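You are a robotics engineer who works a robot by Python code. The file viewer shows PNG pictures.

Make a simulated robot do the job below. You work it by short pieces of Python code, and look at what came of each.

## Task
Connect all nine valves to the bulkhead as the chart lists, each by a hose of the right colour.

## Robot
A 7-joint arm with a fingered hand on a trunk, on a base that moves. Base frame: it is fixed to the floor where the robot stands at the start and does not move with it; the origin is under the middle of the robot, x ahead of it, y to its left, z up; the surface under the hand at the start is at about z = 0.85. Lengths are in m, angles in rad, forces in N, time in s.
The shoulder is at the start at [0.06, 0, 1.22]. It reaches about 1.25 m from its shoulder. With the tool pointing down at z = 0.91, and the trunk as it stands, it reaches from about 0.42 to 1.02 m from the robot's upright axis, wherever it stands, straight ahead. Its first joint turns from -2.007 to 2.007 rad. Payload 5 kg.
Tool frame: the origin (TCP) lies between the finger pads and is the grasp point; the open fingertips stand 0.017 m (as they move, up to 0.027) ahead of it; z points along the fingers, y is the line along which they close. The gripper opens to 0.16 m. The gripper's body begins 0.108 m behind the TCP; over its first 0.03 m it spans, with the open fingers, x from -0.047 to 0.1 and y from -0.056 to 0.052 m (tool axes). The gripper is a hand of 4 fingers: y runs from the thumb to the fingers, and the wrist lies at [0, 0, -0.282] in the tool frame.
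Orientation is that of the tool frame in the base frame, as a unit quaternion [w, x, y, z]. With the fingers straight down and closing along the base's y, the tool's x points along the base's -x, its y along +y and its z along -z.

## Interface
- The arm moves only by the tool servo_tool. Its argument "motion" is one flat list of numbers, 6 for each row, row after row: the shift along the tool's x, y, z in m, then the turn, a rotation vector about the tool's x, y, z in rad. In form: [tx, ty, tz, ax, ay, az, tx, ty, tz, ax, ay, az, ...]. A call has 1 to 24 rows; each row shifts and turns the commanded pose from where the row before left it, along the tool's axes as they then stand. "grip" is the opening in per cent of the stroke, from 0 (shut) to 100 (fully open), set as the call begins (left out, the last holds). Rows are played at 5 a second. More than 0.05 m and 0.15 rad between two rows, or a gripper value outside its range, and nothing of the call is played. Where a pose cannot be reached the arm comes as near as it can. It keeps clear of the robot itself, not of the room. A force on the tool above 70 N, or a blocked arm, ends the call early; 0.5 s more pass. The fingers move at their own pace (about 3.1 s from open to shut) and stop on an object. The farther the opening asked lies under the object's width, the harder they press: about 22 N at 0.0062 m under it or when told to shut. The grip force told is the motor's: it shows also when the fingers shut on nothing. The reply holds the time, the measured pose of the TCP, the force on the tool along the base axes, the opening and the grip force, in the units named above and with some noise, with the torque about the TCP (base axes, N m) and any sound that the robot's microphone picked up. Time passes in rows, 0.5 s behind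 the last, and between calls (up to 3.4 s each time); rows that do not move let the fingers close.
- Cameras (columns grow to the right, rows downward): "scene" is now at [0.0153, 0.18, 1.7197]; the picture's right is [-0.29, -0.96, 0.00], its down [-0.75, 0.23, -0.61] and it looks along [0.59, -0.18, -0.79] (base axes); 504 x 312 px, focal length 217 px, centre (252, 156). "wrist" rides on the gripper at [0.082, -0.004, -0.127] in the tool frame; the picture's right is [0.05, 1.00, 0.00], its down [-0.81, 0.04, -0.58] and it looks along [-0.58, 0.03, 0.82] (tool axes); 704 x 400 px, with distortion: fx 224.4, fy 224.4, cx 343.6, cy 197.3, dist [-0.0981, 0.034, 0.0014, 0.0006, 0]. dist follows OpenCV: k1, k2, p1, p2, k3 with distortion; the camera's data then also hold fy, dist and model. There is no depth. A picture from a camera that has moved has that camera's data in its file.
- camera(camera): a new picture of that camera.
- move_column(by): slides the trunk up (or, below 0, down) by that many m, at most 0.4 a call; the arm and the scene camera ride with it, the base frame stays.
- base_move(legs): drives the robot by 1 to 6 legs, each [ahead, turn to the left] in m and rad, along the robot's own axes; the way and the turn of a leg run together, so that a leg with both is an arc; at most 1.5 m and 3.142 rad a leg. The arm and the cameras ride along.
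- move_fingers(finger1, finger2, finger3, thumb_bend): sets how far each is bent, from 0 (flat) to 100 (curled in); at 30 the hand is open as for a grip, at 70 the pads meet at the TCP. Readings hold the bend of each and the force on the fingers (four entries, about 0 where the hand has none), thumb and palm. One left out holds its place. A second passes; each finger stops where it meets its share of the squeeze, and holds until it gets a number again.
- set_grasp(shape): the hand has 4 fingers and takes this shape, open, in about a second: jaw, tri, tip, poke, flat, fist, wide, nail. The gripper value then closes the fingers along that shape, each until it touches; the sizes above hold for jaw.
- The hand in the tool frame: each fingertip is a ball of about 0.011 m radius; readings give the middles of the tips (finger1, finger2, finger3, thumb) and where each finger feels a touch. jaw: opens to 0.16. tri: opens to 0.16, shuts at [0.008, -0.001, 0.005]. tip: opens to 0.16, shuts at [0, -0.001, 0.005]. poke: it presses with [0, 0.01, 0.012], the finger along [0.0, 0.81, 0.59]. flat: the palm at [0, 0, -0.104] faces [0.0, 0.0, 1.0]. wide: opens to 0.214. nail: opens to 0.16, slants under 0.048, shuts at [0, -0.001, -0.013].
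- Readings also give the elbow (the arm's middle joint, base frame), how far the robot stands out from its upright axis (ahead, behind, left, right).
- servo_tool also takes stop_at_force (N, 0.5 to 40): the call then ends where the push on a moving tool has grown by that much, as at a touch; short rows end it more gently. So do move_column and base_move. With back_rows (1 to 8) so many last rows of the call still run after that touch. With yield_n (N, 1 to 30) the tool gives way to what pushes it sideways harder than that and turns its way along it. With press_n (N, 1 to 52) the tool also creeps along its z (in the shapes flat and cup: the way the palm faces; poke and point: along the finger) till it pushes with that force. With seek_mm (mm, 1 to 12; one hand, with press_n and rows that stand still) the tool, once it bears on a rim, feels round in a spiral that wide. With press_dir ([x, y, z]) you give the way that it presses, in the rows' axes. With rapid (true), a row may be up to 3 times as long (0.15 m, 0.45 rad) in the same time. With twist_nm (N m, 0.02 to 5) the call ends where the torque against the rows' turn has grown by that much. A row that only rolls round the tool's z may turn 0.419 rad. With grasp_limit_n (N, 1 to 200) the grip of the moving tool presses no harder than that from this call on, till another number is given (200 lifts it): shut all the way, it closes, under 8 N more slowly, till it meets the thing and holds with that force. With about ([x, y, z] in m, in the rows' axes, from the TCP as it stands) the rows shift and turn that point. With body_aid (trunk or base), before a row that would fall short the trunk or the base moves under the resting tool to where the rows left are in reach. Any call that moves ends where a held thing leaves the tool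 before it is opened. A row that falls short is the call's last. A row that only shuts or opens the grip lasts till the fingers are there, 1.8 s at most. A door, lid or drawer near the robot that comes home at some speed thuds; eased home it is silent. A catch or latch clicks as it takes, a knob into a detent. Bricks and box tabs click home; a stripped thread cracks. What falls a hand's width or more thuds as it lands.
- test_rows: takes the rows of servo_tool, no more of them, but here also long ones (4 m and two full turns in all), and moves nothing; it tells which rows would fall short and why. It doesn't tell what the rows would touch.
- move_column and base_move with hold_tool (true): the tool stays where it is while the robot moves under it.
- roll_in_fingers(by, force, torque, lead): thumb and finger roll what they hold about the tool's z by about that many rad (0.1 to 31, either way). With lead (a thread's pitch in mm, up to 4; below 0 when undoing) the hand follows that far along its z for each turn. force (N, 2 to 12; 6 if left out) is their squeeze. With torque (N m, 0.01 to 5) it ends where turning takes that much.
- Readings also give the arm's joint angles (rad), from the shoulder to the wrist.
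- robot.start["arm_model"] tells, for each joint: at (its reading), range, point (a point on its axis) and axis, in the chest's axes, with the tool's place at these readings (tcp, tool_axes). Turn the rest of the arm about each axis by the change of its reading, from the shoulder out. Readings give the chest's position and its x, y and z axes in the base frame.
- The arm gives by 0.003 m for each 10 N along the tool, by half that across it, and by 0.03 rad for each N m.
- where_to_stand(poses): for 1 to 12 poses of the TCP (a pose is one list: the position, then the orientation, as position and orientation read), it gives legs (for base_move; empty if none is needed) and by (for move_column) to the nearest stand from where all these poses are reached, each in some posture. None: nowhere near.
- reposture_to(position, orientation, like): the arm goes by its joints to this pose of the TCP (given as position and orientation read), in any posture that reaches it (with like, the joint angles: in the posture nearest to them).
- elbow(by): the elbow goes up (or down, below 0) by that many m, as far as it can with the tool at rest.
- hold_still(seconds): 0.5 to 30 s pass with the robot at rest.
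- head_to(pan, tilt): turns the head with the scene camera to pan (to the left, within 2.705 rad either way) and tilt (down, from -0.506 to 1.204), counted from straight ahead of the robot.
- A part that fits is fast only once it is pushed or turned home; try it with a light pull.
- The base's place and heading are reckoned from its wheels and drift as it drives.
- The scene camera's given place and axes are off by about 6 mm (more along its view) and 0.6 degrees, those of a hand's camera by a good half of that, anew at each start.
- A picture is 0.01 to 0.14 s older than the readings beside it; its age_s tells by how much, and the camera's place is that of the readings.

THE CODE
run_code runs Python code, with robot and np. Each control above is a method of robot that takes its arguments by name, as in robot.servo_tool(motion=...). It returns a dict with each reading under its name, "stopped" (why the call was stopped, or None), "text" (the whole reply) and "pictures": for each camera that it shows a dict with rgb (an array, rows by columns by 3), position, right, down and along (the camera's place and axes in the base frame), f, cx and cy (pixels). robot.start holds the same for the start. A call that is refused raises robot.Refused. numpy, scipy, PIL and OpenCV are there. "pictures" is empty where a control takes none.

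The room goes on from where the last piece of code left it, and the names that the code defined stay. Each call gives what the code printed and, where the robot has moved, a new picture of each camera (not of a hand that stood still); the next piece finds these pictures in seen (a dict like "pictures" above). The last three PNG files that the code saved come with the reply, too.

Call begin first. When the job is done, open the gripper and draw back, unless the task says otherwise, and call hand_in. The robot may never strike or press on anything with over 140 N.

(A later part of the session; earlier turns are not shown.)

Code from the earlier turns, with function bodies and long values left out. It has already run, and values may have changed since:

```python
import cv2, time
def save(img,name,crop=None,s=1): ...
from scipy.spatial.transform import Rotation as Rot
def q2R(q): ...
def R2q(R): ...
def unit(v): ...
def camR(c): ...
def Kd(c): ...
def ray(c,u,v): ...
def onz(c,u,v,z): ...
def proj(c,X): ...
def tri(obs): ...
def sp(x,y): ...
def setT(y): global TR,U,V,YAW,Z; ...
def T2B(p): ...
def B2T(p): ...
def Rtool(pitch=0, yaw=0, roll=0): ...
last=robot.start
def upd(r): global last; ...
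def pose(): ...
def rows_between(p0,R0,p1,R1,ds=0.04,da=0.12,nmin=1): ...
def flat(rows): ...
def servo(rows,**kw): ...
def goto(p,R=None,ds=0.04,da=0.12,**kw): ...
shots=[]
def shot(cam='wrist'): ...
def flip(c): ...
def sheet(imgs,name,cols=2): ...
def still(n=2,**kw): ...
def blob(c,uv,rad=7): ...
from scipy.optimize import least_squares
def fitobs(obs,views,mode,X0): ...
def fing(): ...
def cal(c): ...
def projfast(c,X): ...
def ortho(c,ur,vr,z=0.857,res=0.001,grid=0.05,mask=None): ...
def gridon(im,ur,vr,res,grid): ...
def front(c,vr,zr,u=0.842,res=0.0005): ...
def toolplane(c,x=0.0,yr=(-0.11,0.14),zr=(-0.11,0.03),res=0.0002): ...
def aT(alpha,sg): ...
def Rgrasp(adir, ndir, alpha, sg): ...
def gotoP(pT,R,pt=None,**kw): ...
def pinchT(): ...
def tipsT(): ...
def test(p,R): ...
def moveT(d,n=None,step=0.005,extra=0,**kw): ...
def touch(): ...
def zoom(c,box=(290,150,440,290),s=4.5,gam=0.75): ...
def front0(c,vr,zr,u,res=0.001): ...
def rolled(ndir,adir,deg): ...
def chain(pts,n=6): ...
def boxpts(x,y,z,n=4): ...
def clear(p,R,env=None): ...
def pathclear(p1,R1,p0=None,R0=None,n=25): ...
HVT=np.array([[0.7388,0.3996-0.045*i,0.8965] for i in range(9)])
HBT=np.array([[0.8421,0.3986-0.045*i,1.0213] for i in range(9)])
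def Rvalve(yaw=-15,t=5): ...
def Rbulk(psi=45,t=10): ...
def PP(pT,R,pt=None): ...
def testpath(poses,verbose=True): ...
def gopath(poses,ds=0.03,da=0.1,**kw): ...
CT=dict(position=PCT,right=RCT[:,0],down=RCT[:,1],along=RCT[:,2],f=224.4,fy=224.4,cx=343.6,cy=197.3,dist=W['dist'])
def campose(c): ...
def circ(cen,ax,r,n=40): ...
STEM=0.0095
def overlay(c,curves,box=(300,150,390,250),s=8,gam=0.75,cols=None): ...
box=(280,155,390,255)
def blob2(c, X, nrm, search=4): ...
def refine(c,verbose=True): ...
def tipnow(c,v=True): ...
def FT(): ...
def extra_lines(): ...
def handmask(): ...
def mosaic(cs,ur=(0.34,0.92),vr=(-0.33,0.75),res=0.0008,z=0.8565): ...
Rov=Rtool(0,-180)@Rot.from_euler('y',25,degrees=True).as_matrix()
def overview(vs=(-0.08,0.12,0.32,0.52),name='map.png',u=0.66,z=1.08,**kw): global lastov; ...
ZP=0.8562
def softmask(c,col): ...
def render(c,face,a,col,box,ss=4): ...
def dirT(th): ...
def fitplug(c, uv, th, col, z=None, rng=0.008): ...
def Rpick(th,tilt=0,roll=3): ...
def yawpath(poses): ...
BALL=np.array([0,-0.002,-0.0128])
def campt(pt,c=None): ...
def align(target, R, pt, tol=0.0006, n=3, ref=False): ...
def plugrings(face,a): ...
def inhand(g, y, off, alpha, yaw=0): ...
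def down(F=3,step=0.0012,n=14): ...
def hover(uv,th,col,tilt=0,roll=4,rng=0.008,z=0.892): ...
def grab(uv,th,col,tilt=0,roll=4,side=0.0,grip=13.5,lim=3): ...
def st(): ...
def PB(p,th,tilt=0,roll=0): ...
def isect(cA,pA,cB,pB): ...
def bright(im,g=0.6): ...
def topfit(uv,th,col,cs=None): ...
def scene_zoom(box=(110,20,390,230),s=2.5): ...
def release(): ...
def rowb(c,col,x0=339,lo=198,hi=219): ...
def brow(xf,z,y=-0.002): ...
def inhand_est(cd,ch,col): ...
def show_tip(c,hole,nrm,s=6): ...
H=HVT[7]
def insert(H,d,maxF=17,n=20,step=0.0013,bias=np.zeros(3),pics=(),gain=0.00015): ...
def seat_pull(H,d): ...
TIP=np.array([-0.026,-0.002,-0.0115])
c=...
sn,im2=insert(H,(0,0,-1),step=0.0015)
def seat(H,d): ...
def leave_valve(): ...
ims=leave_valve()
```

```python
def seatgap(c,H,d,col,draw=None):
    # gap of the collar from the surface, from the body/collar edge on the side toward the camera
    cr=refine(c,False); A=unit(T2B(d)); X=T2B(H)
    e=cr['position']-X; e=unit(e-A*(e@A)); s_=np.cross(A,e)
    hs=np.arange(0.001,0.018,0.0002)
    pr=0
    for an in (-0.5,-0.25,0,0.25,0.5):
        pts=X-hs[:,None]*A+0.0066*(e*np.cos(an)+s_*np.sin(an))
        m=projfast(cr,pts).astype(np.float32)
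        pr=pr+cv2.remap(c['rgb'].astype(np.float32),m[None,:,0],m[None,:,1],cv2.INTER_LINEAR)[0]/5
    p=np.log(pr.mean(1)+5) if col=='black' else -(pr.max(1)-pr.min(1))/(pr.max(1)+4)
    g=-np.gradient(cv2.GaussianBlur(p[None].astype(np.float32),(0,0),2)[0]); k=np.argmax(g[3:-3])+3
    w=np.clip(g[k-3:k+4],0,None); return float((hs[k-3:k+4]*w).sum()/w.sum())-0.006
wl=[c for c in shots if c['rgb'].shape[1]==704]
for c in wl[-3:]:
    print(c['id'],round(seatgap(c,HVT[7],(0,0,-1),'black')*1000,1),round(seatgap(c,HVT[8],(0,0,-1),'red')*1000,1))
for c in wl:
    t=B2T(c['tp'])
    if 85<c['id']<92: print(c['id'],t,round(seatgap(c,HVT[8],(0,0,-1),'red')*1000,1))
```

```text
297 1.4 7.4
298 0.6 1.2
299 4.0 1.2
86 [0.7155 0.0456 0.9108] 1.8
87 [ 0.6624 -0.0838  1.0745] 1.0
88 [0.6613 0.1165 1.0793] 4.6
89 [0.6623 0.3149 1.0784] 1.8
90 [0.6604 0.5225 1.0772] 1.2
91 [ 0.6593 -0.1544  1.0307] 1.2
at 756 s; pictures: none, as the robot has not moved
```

```python
path=[PP(pinchT()+[0,0.03,0.09],pose()[1]),PP((0.64,0.1,1.06),Rov),PP((0.55,-0.17,0.97),Rov)]
o,cl=testpath(path)
if o:
    gopath(path,ds=0.045,da=0.14,grip=100); c=shot()
    ims=[ortho(c,(0.44,0.60),(-0.28,-0.10),res=0.00026,grid=0.02)]
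    gopath([PP((0.62,-0.17,1.05),Rov),PP((0.66,0.5,1.05),Rov),PP((0.66,0.52,0.96),Rov)],ds=0.045); c=shot()
    ims+=[ortho(c,(0.58,0.74),(0.44,0.62),res=0.00026,grid=0.02)]
    sheet(ims,'a.png')
    overview(vs=(0.5,0.28,0.05,-0.15))
```

```text
every row is in reach [(0.0274, 'th', 'manif', np.float64(0.0)), (0.1161, 'th', 'sol', np.float64(0.0)), (0.1088, 'f3', 'table', np.float64(1.0))]
gopath err [-0.0022  0.0009 -0.0064] 0.007362619931020256
at 778 s; pictures: scene, wrist, a.png, map.png
```

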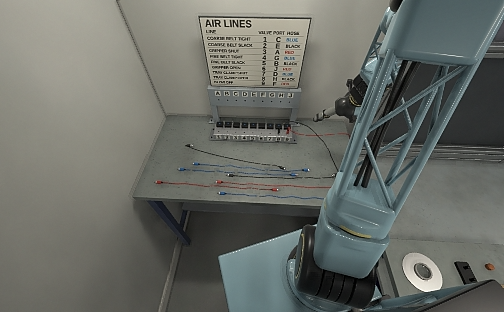

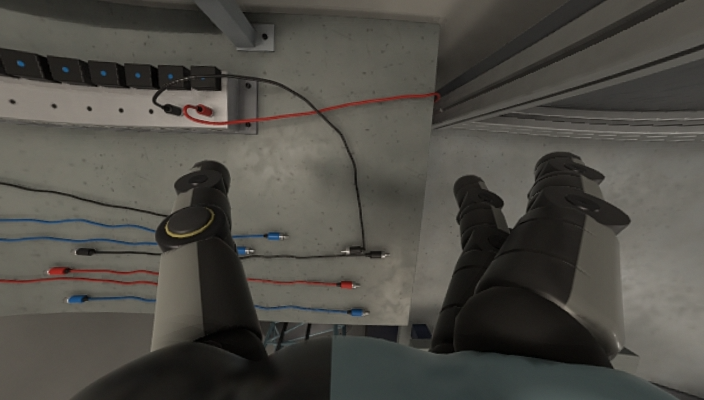

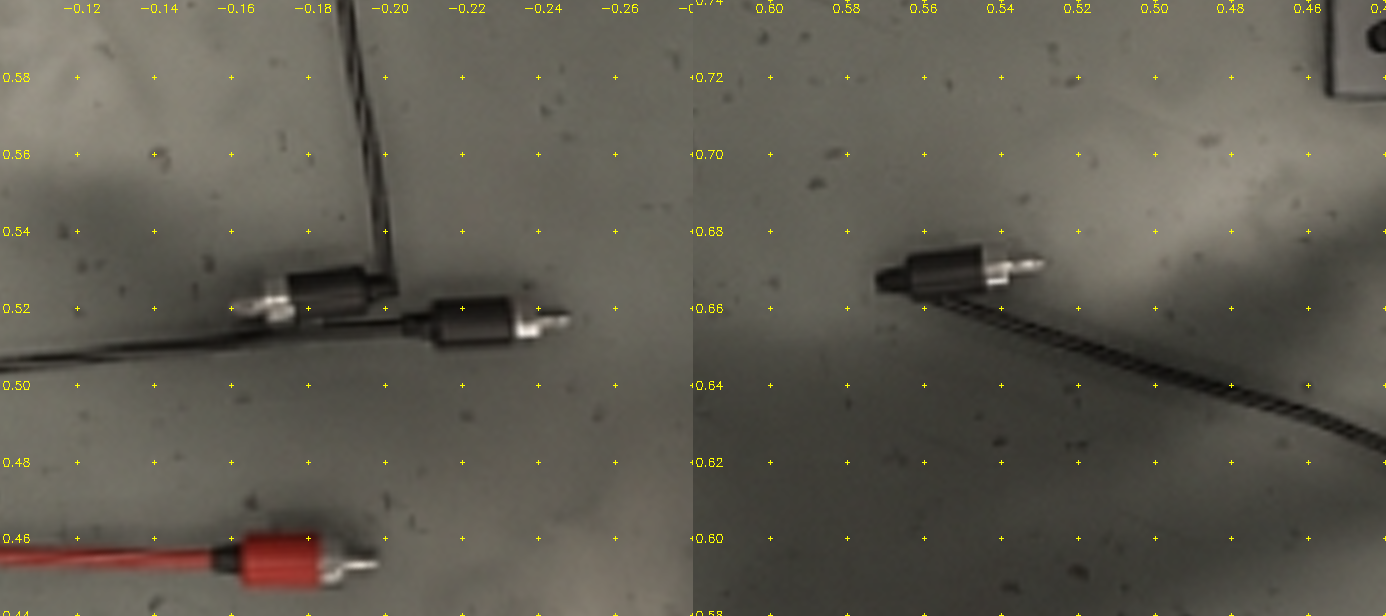

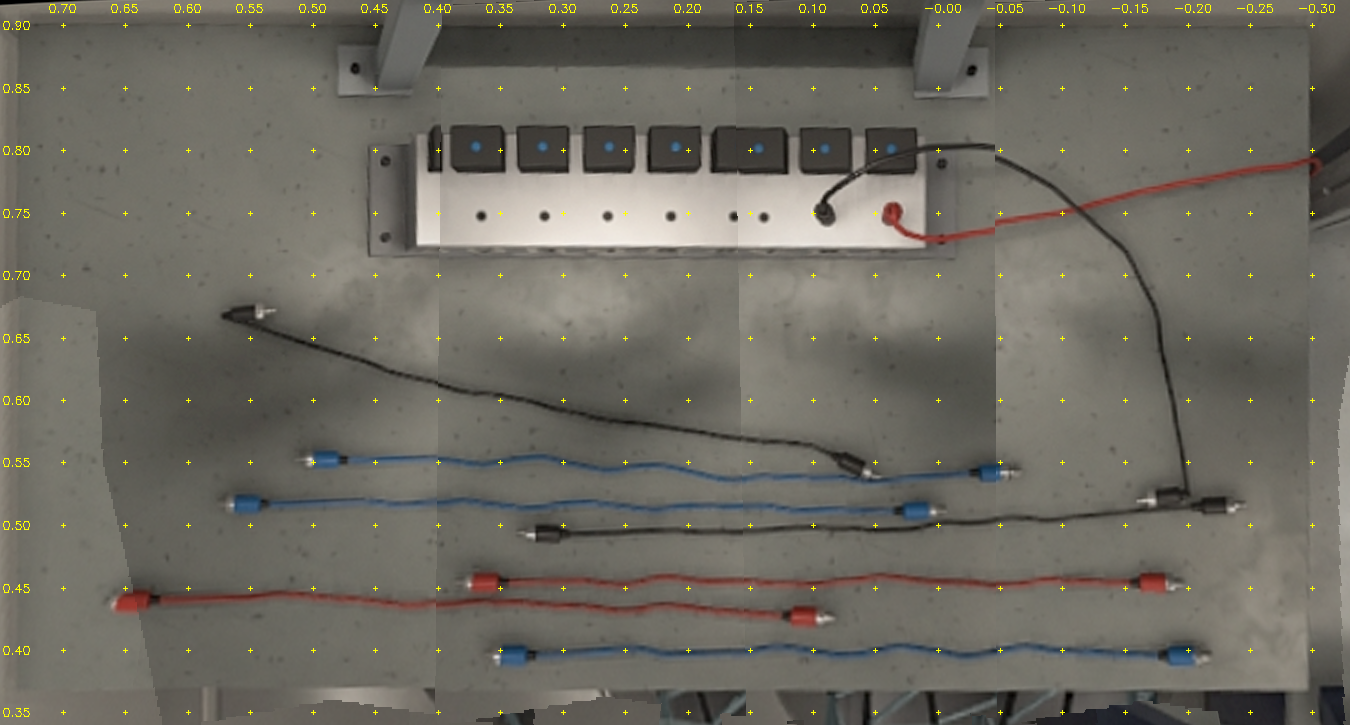

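```python
uv,th,q,im=topfit((0.397,0.34),90,'blue')
path=[PP((0.58,0.2,1.06),Rov),PB((0.45,0.32,1.0),130),PB((uv[0],uv[1],0.93),th,10,2)]
o,cl=testpath(path)
if o:
    gopath(path,ds=0.045,da=0.14,grip=15); st()
    uv,th,q,ims=hover(uv,th,'blue',tilt=10,roll=2); sheet(ims,'a.png'); st()
```

```text
topfit [0.3961 0.3362] 89.0 0.67
every row is in reach [(0.0867, 'f1', 'fence', np.float64(0.0)), (0.1387, 'f2', 'table', np.float64(1.0)), (0.0682, 'th', 'table', np.float64(1.0))]
T pos [0.3924 0.3358 0.9188] z [-0.03  0.17 -0.99] x [-0.02 -0.99 -0.17] F [0.2 0.2 0.3] w 0.0236 gf 0.1 q [-0.78  0.59 -0.55  2.38  1.27  0.47  2.63] elb [0.21 0.29 1.61]
fit [0.3967 0.3356] 89.6 0.91
T pos [0.3954 0.3386 0.8779] z [-0.03  0.18 -0.98] x [-0.02 -0.98 -0.18] F [-0.8 -0.6 -0.3] w 0.0236 gf 0.0 q [-0.72  0.68 -0.46  2.37  1.46  0.44  2.45] elb [0.24 0.31 1.59]
at 787 s; pictures: scene, wrist, a.png
```

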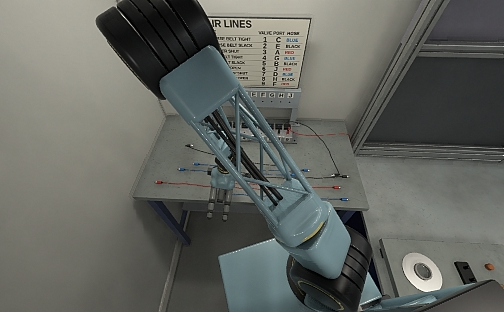

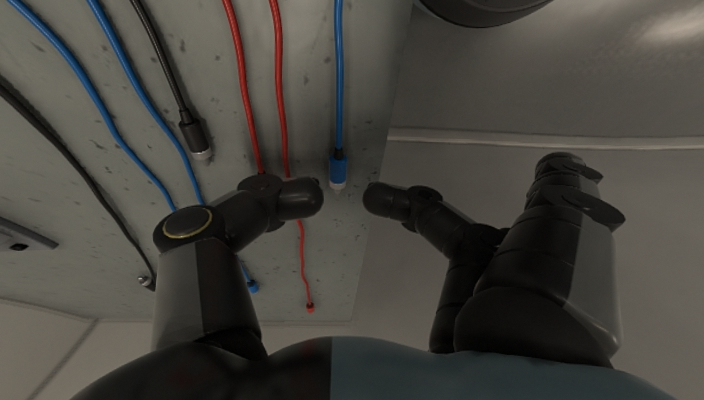

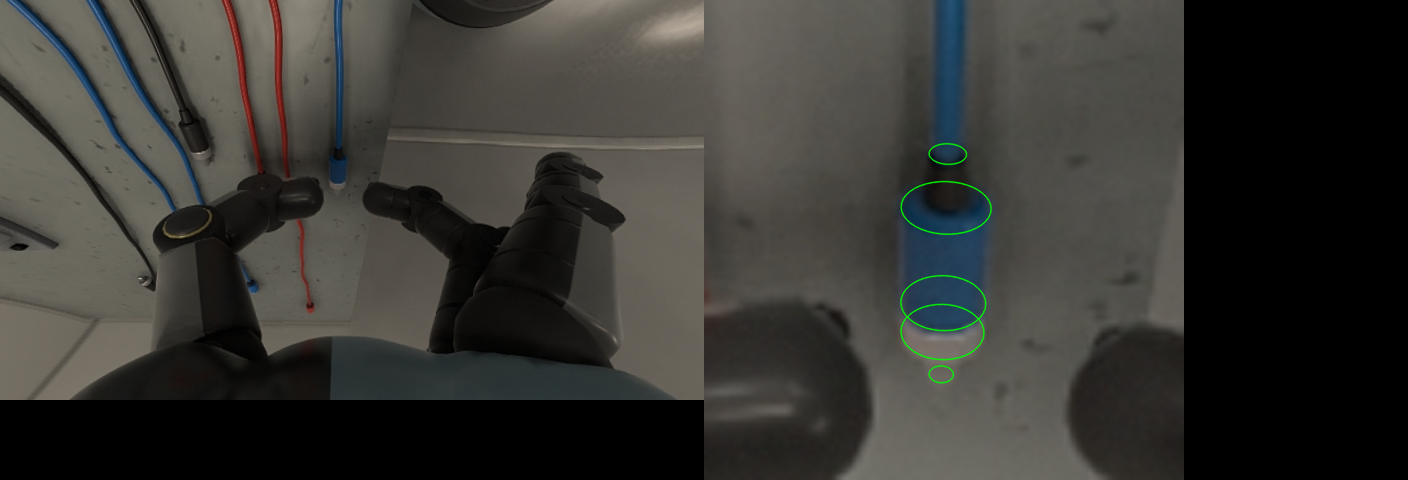

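```python
PK={}
def grab2(uv,th,col,tilt=0,roll=4,side=0.0,grip=13.5,lims=(5,200)):
    R=Rpick(th,tilt,roll); sh=B2T(R[:,1])[:2]*side
    if grip: still(2,grip=grip)
    c,e=align([uv[0]+sh[0],uv[1]+sh[1],0.870],R,BALL,tol=0.001,n=2)
    F=down(); c=shot(); print('down',campt(BALL,c),F,round(rowb(c,col),1)); touch(); ims=[overlay(c,[],box,4)]
    PK.clear(); PK.update(col=col,tilt=tilt,down=c)
    for f in lims:
        still(6,grip=0,grasp_limit_n=f); c=shot(); print('shut',f,last['finger forces'],FT(),campt(BALL,c),round(rowb(c,col),1)); touch()
    ims+=[overlay(c,[],box,4)]
    upd(robot.move_fingers(finger1=0,finger3=0)); c=shot(); print('flat',last['finger forces'],FT(),round(rowb(c,col),1)); touch(); ims+=[overlay(c,[],box,4)]
    r=moveT((0,0,0.016),step=0.004,extra=3); c=shot(); ims+=[overlay(c,[],box,4)]; PK['held']=c
    print('lift',last['finger forces'],round(rowb(c,col),1)); touch()
    return (not r.get('stopped')) and last['finger forces'][1]>5,ims
ok,ims=grab2(uv,th,'blue',tilt=10,roll=1); sheet(ims,'b.png',4)
```

```text
down [0.3975 0.3357 0.8632] [ 0.1 -0.   2.3] 210.7
    touch: [-, -, -, [0.0085, -0.0135, -0.0021]]
shut 5 [0.0, 3.7, 0.0, 0.0, 4.5, 0.0] [0.5 0.2 1.2] [0.3973 0.3357 0.863 ] 210.8
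    touch: [-, [0.0011, 0.0049, -0.0089], -, [0.0019, -0.0081, -0.008]]
shut 200 [0.0, 4.0, 0.0, 0.0, 4.6, 0.0] [ 0.2 -0.2  1.7] [0.3973 0.3357 0.8631] 211.0
    touch: [-, [0.0007, 0.0043, -0.0093], -, [0.002, -0.0087, -0.0081]]
flat [0.0, 4.4, 0.0, 0.0, 4.3, 0.1] [ 0.1 -0.1  0.8] 211.0
    touch: [-, [0.0013, 0.0049, -0.0092], -, [0.0012, -0.0081, -0.0088]]
lift [0.0, 2.7, 0.0, 0.0, 2.6, 0.0] 207.5
    touch: [-, [-0.0007, 0.004, -0.0042], -, [-0.0013, -0.0083, -0.0032]]
at 808 s; pictures: scene, wrist, b.png
```

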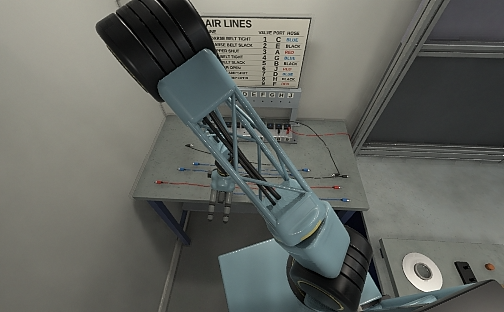

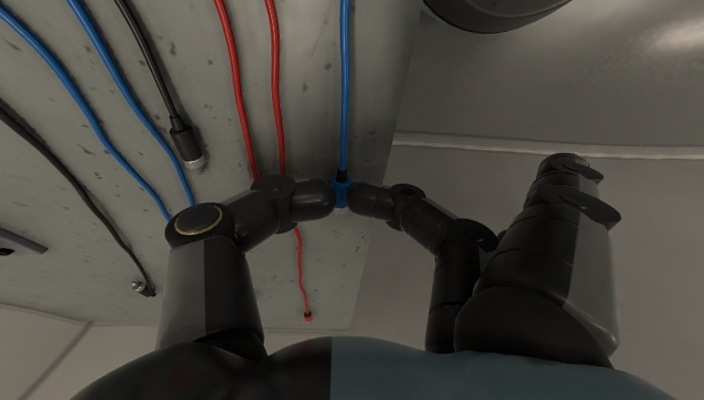

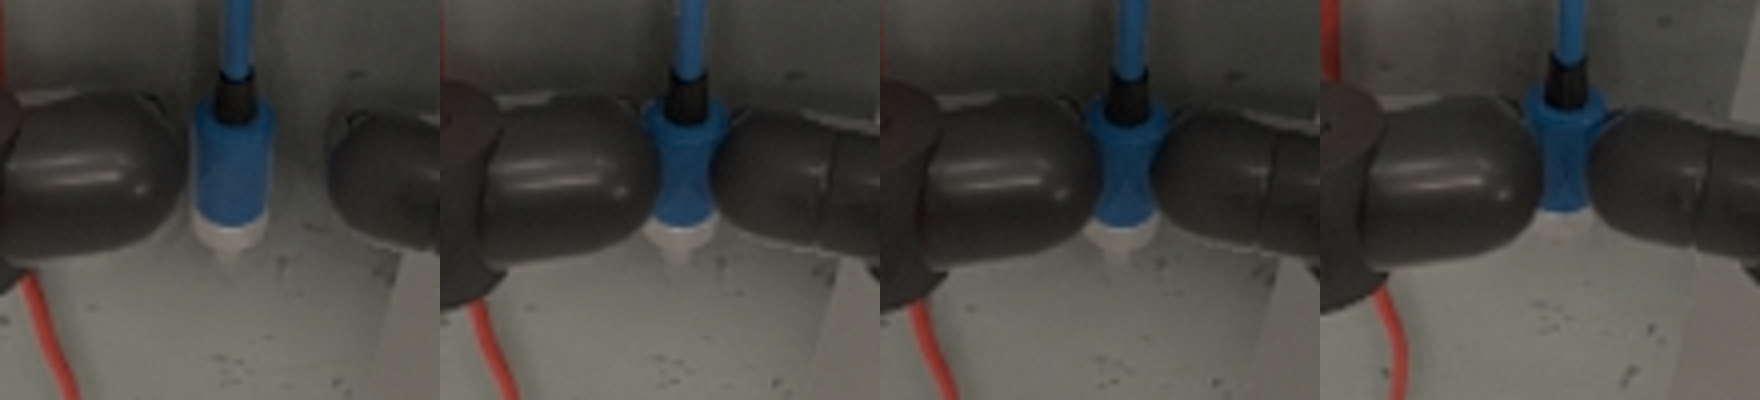

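```python
for f in (7,12,200,200):
    still(4,grip=0,grasp_limit_n=f); c=shot(); print(f,last['finger forces'],round(rowb(c,'blue'),1)); touch()
upd(robot.move_fingers(finger1=0,finger3=0)); fing(); touch(); c=shot(); PK['held']=c
bx=(315,160,365,230)
ims=[overlay(PK['down'],[],bx,8),overlay(c,[],bx,8)]
for al,g,off in [(80,0.0185,0.0105),(87,0.018,0.0115)]:
    ims.append(overlay(c,[proj(CT,r) for r in plugrings(*inhand(g,-0.002,off,al))],bx,8))
sheet(ims,'a.png',4)
```

```text
7 [0.0, 2.7, 0.0, 0.0, 2.9, 0.0] 206.4
    touch: [-, [0.0002, 0.0039, -0.0014], -, [-0.0002, -0.0086, -0.0029]]
12 [0.1, 4.6, 0.0, 0.0, 4.9, 0.1] 206.3
    touch: [-, [0.0005, 0.0055, -0.0021], -, [-0.0002, -0.0075, -0.0017]]
200 [0.0, 8.5, 0.0, 0.0, 8.4, 0.0] 206.1
    touch: [-, [0.0, 0.0048, -0.0025], -, [0.0001, -0.008, -0.0023]]
200 [0.1, 8.4, 0.0, 0.0, 8.5, 0.1] 206.1
    touch: [-, [0.0004, 0.0047, -0.002], -, [-0.0001, -0.008, -0.0016]]
fingers w 0.1264 bend [4.0, 74.0, 6.0, 59.0] tips [[0.0297, 0.1223, -0.0118], [0.0004, 0.0119, -0.0113], [-0.0294, 0.1199, -0.0121], [-0.0003, -0.0156, -0.0134]] ff [0.0, 8.4, 0.0, 0.0, 8.4, 0.0] gf 8.6
    touch: [-, [-0.0001, 0.0048, -0.0023], -, [-0.001, -0.0074, -0.0017]]
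at 816 s; pictures: scene, wrist, a.png
```

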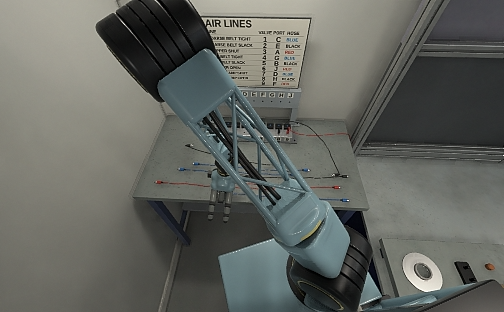

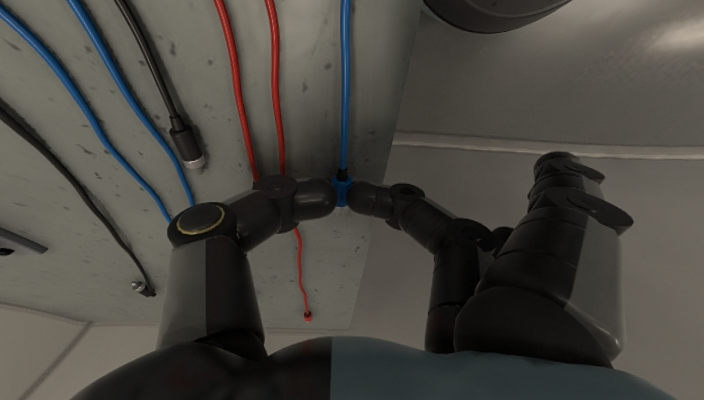

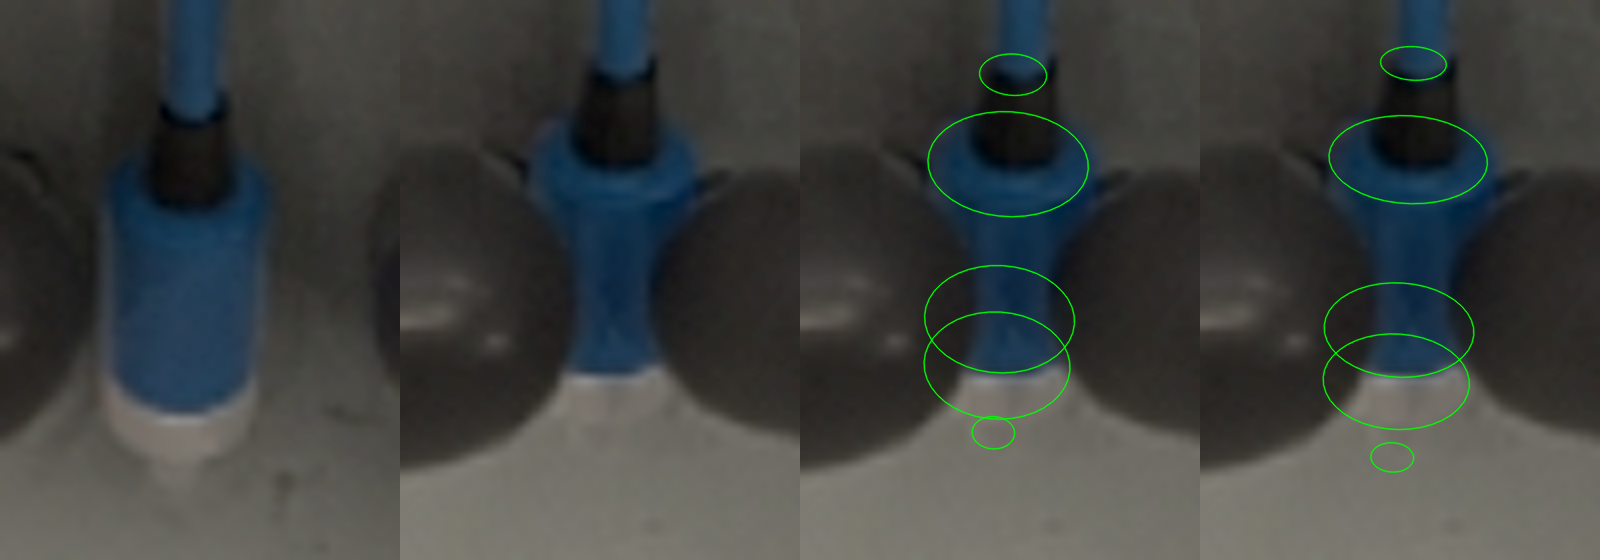

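```python
for f in (14,18,22,30):
    still(4,grip=0,grasp_limit_n=f); c=shot(); print(f,last['finger forces'],last['grasp_force'],round(rowb(c,'blue'),1)); touch()
upd(robot.move_fingers(finger1=0,finger3=0)); fing(); touch(); c=shot(); PK['held']=c
ims=[overlay(c,[],bx,8)]
for al,g,off in [(80,0.0185,0.0105),(87,0.018,0.0115)]:
    ims.append(overlay(c,[proj(CT,r) for r in plugrings(*inhand(g,-0.002,off,al))],bx,8))
sheet(ims,'a.png',4)
```

```text
14 [0.0, 6.2, 0.1, 0.0, 6.1, 0.0] 5.8 206.0
    touch: [-, [-0.0004, 0.0051, -0.0017], -, [0.0, -0.0083, -0.0018]]
18 [0.1, 8.2, 0.0, 0.0, 8.3, 0.0] 8.4 206.1
    touch: [-, [-0.0003, 0.0056, -0.0013], -, [-0.0001, -0.008, -0.0017]]
22 [0.0, 8.3, 0.1, 0.0, 8.4, 0.1] 9.6 205.7
    touch: [-, [0.0001, 0.005, -0.0008], -, [-0.0002, -0.0067, -0.0014]]
30 [0.0, 8.3, 0.1, 0.0, 8.3, 0.0] 10.1 205.7
    touch: [-, [0.0009, 0.0051, -0.0009], -, [-0.0001, -0.0072, -0.0017]]
fingers w 0.1266 bend [3.0, 73.0, 5.0, 60.0] tips [[0.0301, 0.1217, -0.0124], [0.0004, 0.0119, -0.0113], [-0.0301, 0.1215, -0.0132], [0.0, -0.016, -0.0136]] ff [0.0, 8.3, 0.0, 0.1, 8.4, 0.1] gf 7.7
    touch: [-, [-0.0001, 0.0056, -0.0008], -, [-0.0006, -0.0075, -0.0017]]
at 825 s; pictures: scene, wrist, a.png
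```

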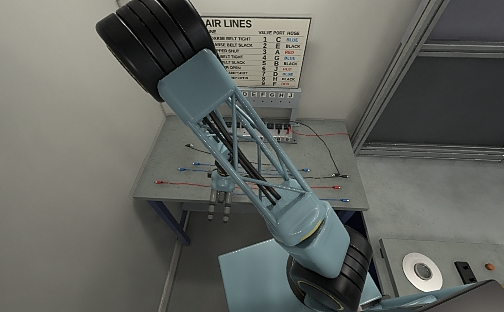

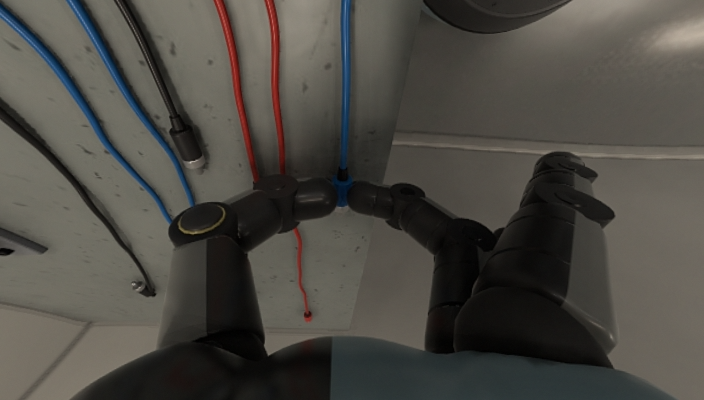

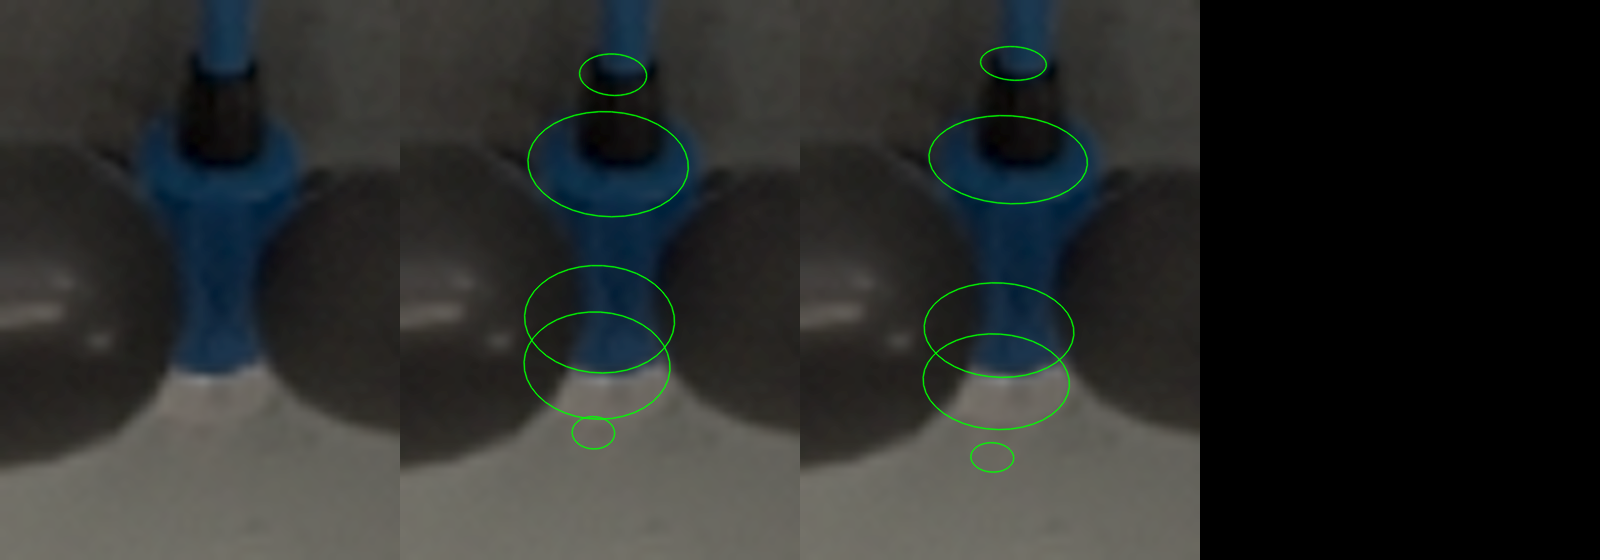

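```python
def grab(uv,th,col,tilt=0,roll=4,side=0.0,grip=13.5,lim=3):
    R=Rpick(th,tilt,roll); sh=B2T(R[:,1])[:2]*side
    if grip: still(2,grip=grip)
    c,e=align([uv[0]+sh[0],uv[1]+sh[1],0.870],R,BALL,tol=0.001,n=2)
    F=down(); c=shot(); print('down',campt(BALL,c),F,round(rowb(c,col),1)); ims=[overlay(c,[],box,4)]
    still(6,grip=0,grasp_limit_n=lim); c=shot(); ims+=[overlay(c,[],box,4)]; print('shut',last['finger forces'],FT(),round(rowb(c,col),1)); touch()
    PK.clear(); PK.update(col=col,tilt=tilt,down=c)
    r=moveT((0,0,0.016),step=0.004,extra=2); ims+=[overlay(shot(),[],box,4)]
    if r.get('stopped') or min(last['finger forces'][1],last['finger forces'][4])<0.8:
        print('NO HOLD'); fing(); return False,ims
    for f in (5,8,12,200): still(3,grip=0,grasp_limit_n=f)
    upd(robot.move_fingers(finger1=0,finger3=0)); c=shot(); PK['held']=c; print('held',last['finger forces'],round(rowb(c,col),1)); touch(); ims+=[overlay(c,[],box,4)]
    return last['finger forces'][1]>5,ims
moveT((0,0,-0.008),step=0.004); print(down(F=2.5)); still(6,grip=15,grasp_limit_n=200); moveT((0,0,0.02),step=0.007)
uv,th,q,ims=hover(uv,th,'blue',tilt=10,roll=1)
if q>0.7:
    ok,ims=grab(uv,th,'blue',tilt=10,roll=1); 
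    c=PK['held']; ims=[overlay(c,[],bx,8)]
    for al,g,off in [(80,0.0185,0.0105),(87,0.018,0.0115)]:
        ims.append(overlay(c,[proj(CT,r) for r in plugrings(*inhand(g,-0.002,off,al))],bx,8))
    sheet(ims,'a.png',4)
```

```text
[0.1 0.6 1.8]
code33:37: RuntimeWarning: invalid value encountered in scalar divide
  f,a=geo(s.x); q=-s.fun/render(c,f,a,col,box).sum()
fit [0.3642 0.4044] 36.0 nan
at 837 s; pictures: scene, wrist
```

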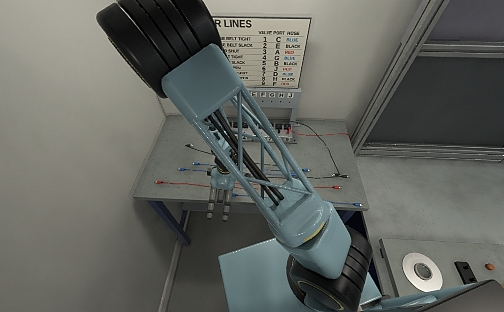

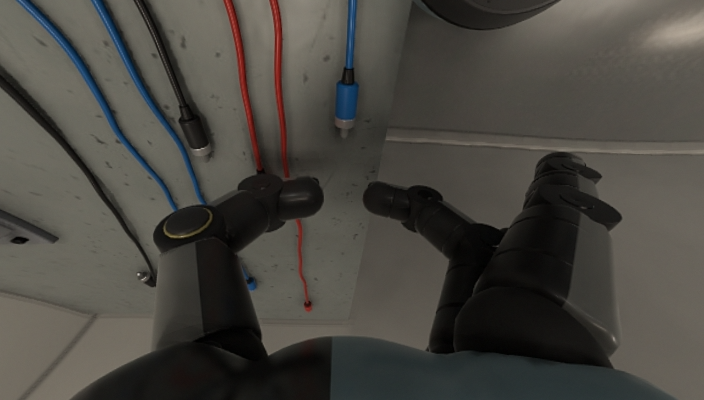

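```python
c=shot(); g=B2T(onz(cal(c),347,97,ZP)); print(g)
uv,th,q,im=fitplug(c,g[:2],90,'blue'); print(uv,th,q)
s1=scene_zoom((280,150,400,230),5)
uv,th,q,ims=hover(uv,th,'blue',tilt=10,roll=1)
if q>0.7:
    ok,ims=grab(uv,th,'blue',tilt=10,roll=1); 
    c=PK['held']; ims=[overlay(c,[],bx,8)]
    for al,g,off in [(80,0.0185,0.0105),(87,0.018,0.0115)]:
        ims.append(overlay(c,[proj(CT,r) for r in plugrings(*inhand(g,-0.002,off,al))],bx,8))
    sheet(ims+[s1],'a.png',3)
```

```text
[0.3933 0.2869 0.8562]
[0.3879 0.2799] 90.81355512549784 -0.7376029091604744
fit [0.3886 0.2516] 88.2 0.94
down [0.3894 0.2511 0.862 ] [0.8 0.  2.6] 209.8
shut [0.1, 2.8, 0.0, 0.0, 2.8, 0.0] [ 0.2 -0.1  1.6] 210.3
    touch: [-, [0.001, 0.0054, -0.0092], -, [0.002, -0.0077, -0.0084]]
held [0.0, 8.3, 0.0, 0.0, 8.3, 0.1] 204.9
    touch: [-, [0.0028, 0.0039, -0.0023], -, [0.0045, -0.0084, -0.0023]]
at 866 s; pictures: scene, wrist, a.png
```

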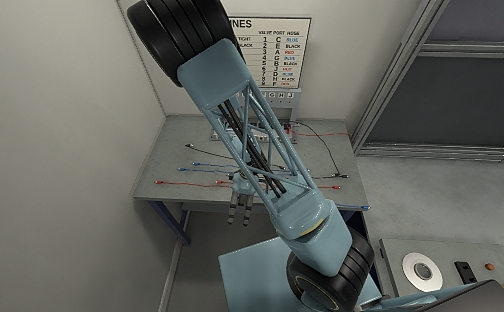

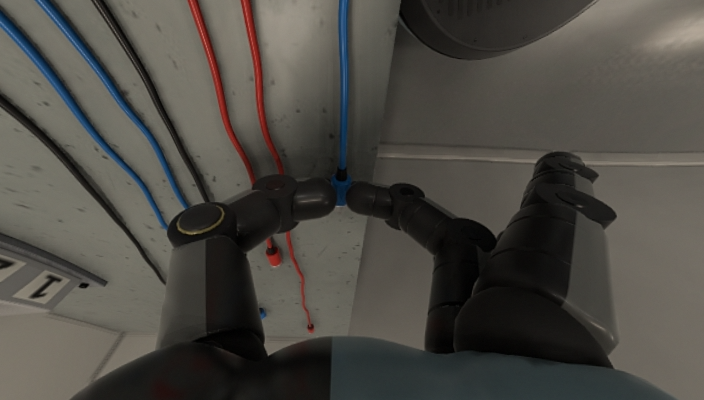

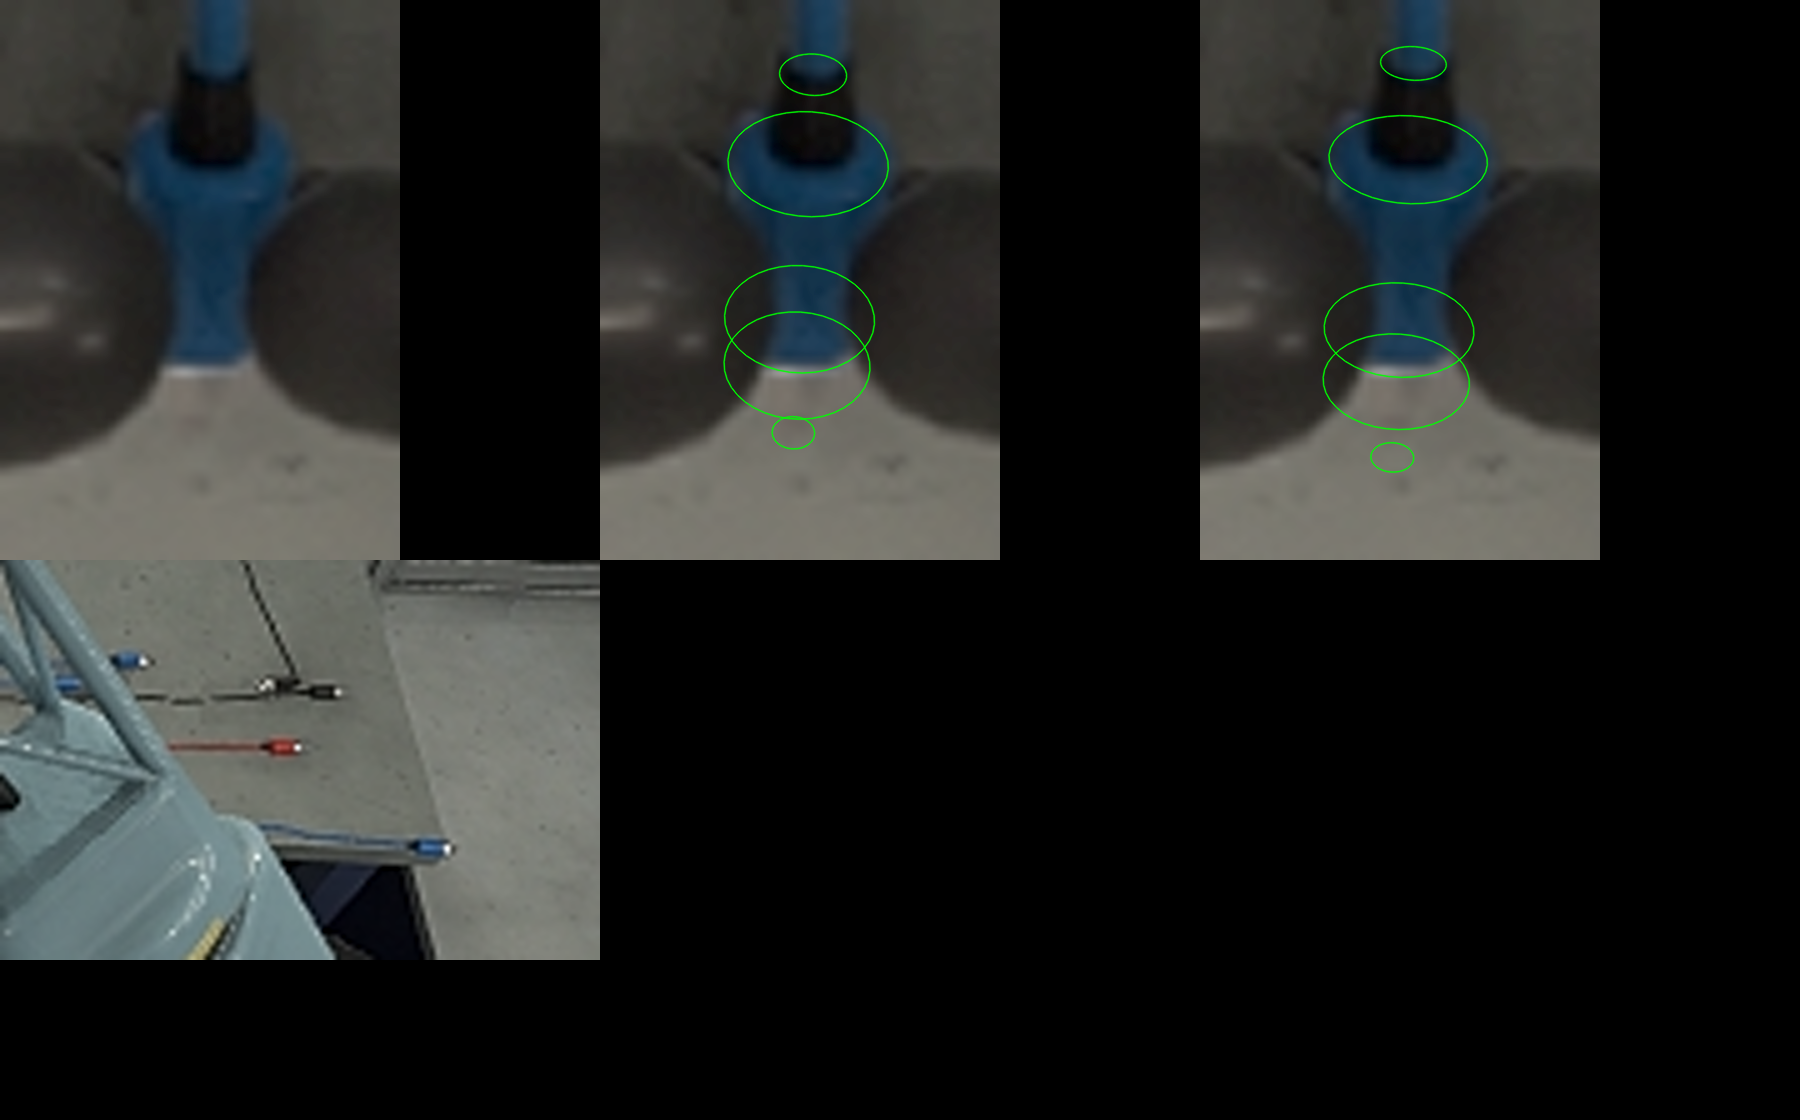

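```python
face,aP=inhand(0.0175,-0.002,0.0108,79); TIP=face+aP*STEM; print(TIP)
Rv=Rvalve(-20,11)
path=[PB((0.41,0.35,0.91),90,10,0),PB((0.50,0.30,1.04),100,10,0),PB((0.62,0.2,1.06),115,35,0),PP((0.70,0.16,1.0),Rv)]
o,cl=testpath(path)
if o:
    ims=[]
    gopath(path[:1],ds=0.012); ims+=[scene_zoom()]
    gopath(path[1:3],ds=0.018); touch(); ims+=[scene_zoom()]
    gopath(path[3:],ds=0.018,da=0.08); st(); touch(); c=shot(); print(rowb(c,'blue')); ims+=[c['rgb'],scene_zoom()]
    sheet(ims,'a.png')
```

```text
[-0.0244 -0.002   0.003 ]
every row is in reach [(0.0158, 'th', 'table', np.float64(0.0)), (0.0487, 'f2', 'table', np.float64(0.0)), (0.1166, 'wrist', 'chart', np.float64(1.0)), (0.0937, 'th', 'manif', np.float64(1.0))]
    touch: [-, [0.0034, 0.0038, -0.0017], -, [0.0033, -0.0078, -0.002]]
T pos [0.7026 0.1567 0.9988] z [ 0.92 -0.34 -0.19] x [ 0.18 -0.06  0.98] F [0.3 0.5 0.4] w 0.1294 gf 8.5 q [-0.98  1.2  -0.87  2.28  0.91 -0.73  2.13] elb [0.2  0.48 1.38]
    touch: [-, [0.0037, 0.0039, -0.0015], -, [0.0032, -0.0077, -0.0018]]
204.8285426339252
at 884 s; pictures: scene, wrist, a.png
```

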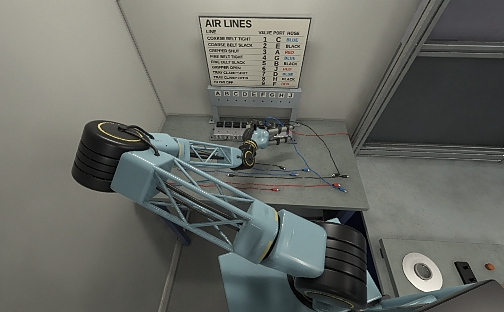

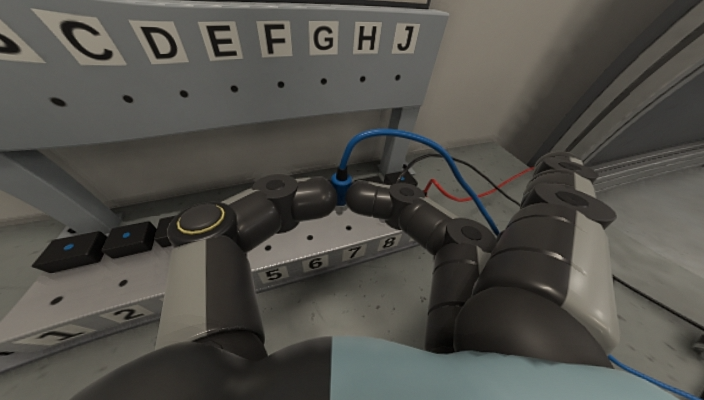

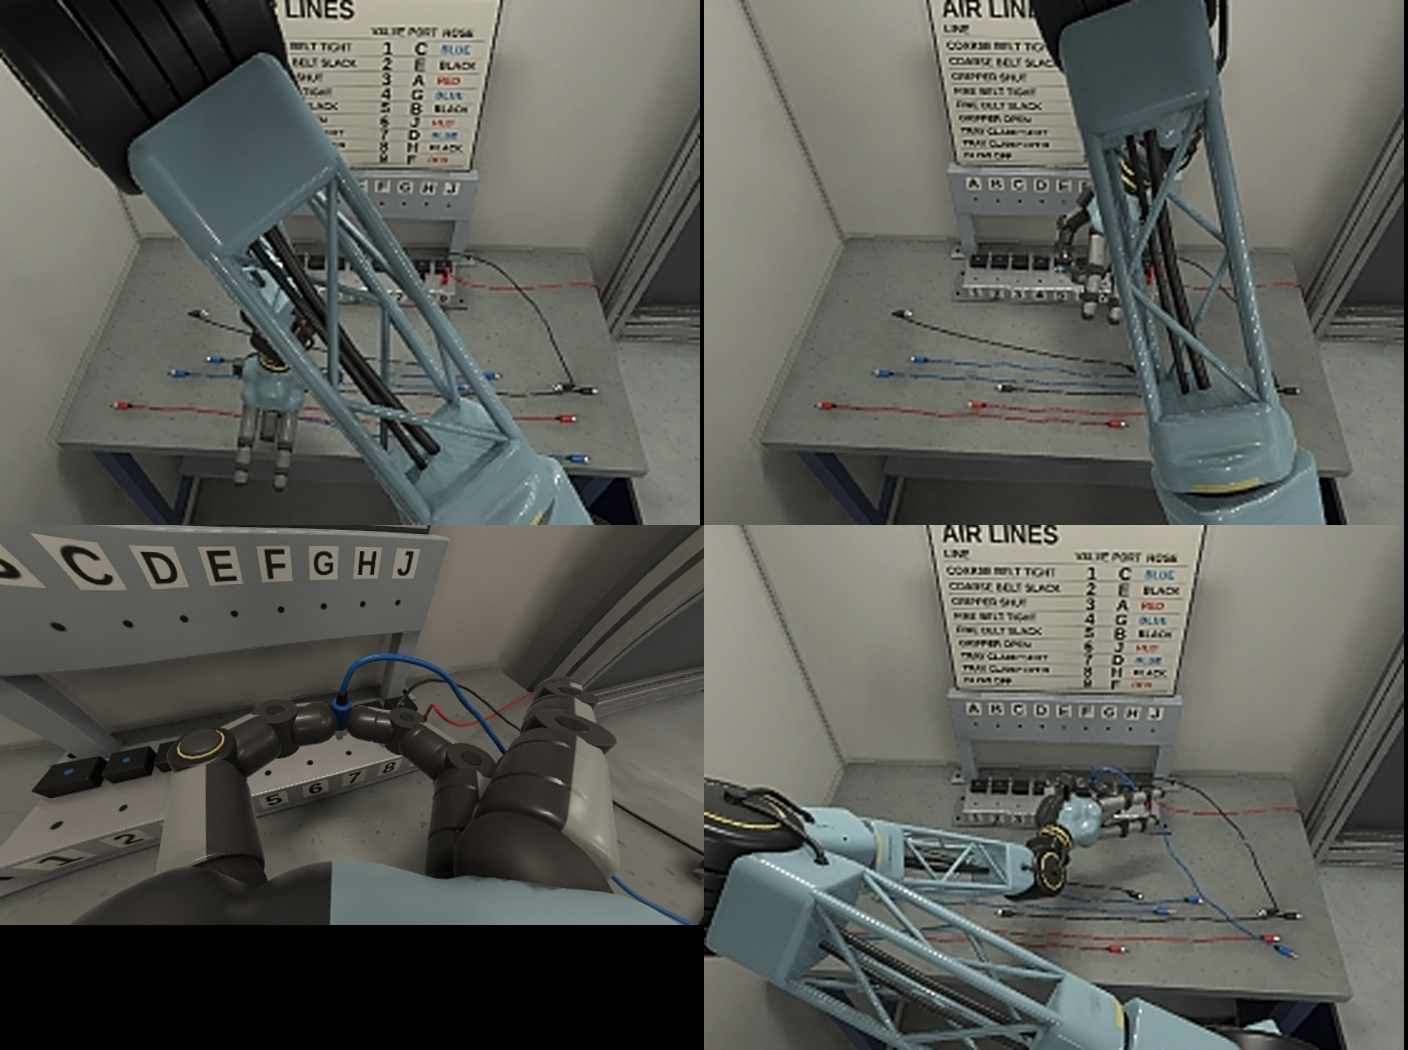

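```python
def show_tip(c,hole,nrm,s=6):
    cr=refine(c,False)
    cur=[proj(CT,r) for r in plugrings(TIP-aP*STEM,aP)]+[proj(cr,circ(T2B(hole),nrm,0.0033))]
    return [overlay(c,[],(290,155,390,245),s),overlay(c,cur,(290,155,390,245),s)]
FILLED={'9','8'}
def refine(c,verbose=True):
    c=cal(c); pts=[];uvs=[];nm=[]
    for i in range(9):
        for X,n,name in [(T2B(HVT[i]),Z,str(i+1)),(T2B(HBT[i]),U,'ABCDEFGHJ'[i])]:
            if name in FILLED: continue
            uv=projfast(c,X)
            if abs(uv[0]-340)<14 and 180<uv[1]<230: continue
            b=blob2(c,X,n,search=3)
            if b is not None: pts.append(X);uvs.append(b);nm.append(name)
    if not pts:
        if verbose: print('refine: no holes')
        return c
    pts=np.array(pts);uvs=np.array(uvs);R0=camR(c)
    def mk(x):
        R=Rot.from_rotvec(x[3:]).as_matrix()@R0
        d=dict(c); d.update(position=c['position']+x[:3],right=R[:,0],down=R[:,1],along=R[:,2]); return d
    def f(x): return np.r_[(projfast(mk(x),pts)-uvs).ravel()/0.35,x[:3]/0.0012,x[3:]/0.004]
    s=least_squares(f,np.zeros(6),loss='soft_l1',x_scale=0.001)
    if verbose: print('refine',''.join(nm),'res',(np.abs(s.fun[:-6]).max()*0.35).round(2),'d',B2T(s.x[:3]),s.x[3:])
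    return mk(s.x)
def approach_valve(k,Rv):
    H=HVT[k-1]
    path=[PP(H+[-0.005,0.04,0.05],Rv,TIP),PP(H+[0,0.03,0.014],Rv,TIP),PP(H+[0,0,0.009],Rv,TIP)]
    o,cl=testpath(path)
    if not o: return None
    gopath(path[:1],ds=0.015); gopath(path[1:],ds=0.008); print(FT(),extra_lines())
    c,e=align(H+[0,0,0.004],Rv,TIP,tol=0.0006,n=3,ref=True); print(e,FT()); print(tipnow(c)-H)
    return c
H=HVT[6]; c=approach_valve(7,Rv); sheet(show_tip(c,H,Z),'a.png')
```

```text
every row is in reach [(0.0562, 'f3', 'manif', np.float64(1.0)), (0.028, 'th', 'manif', np.float64(1.0)), (0.023, 'th', 'manif', np.float64(1.0))]
[-0.3  0.8  0.7] []
[-0.0001 -0.0005 -0.0002] [ 0.5 -0.1 -0.4]
refine 34 res 0.02 d [-0.0003 -0.0001 -0.0002] [-0.0001  0.0008  0.0005]
[0.0001 0.0005 0.0042]
at 897 s; pictures: scene, wrist, a.png
```

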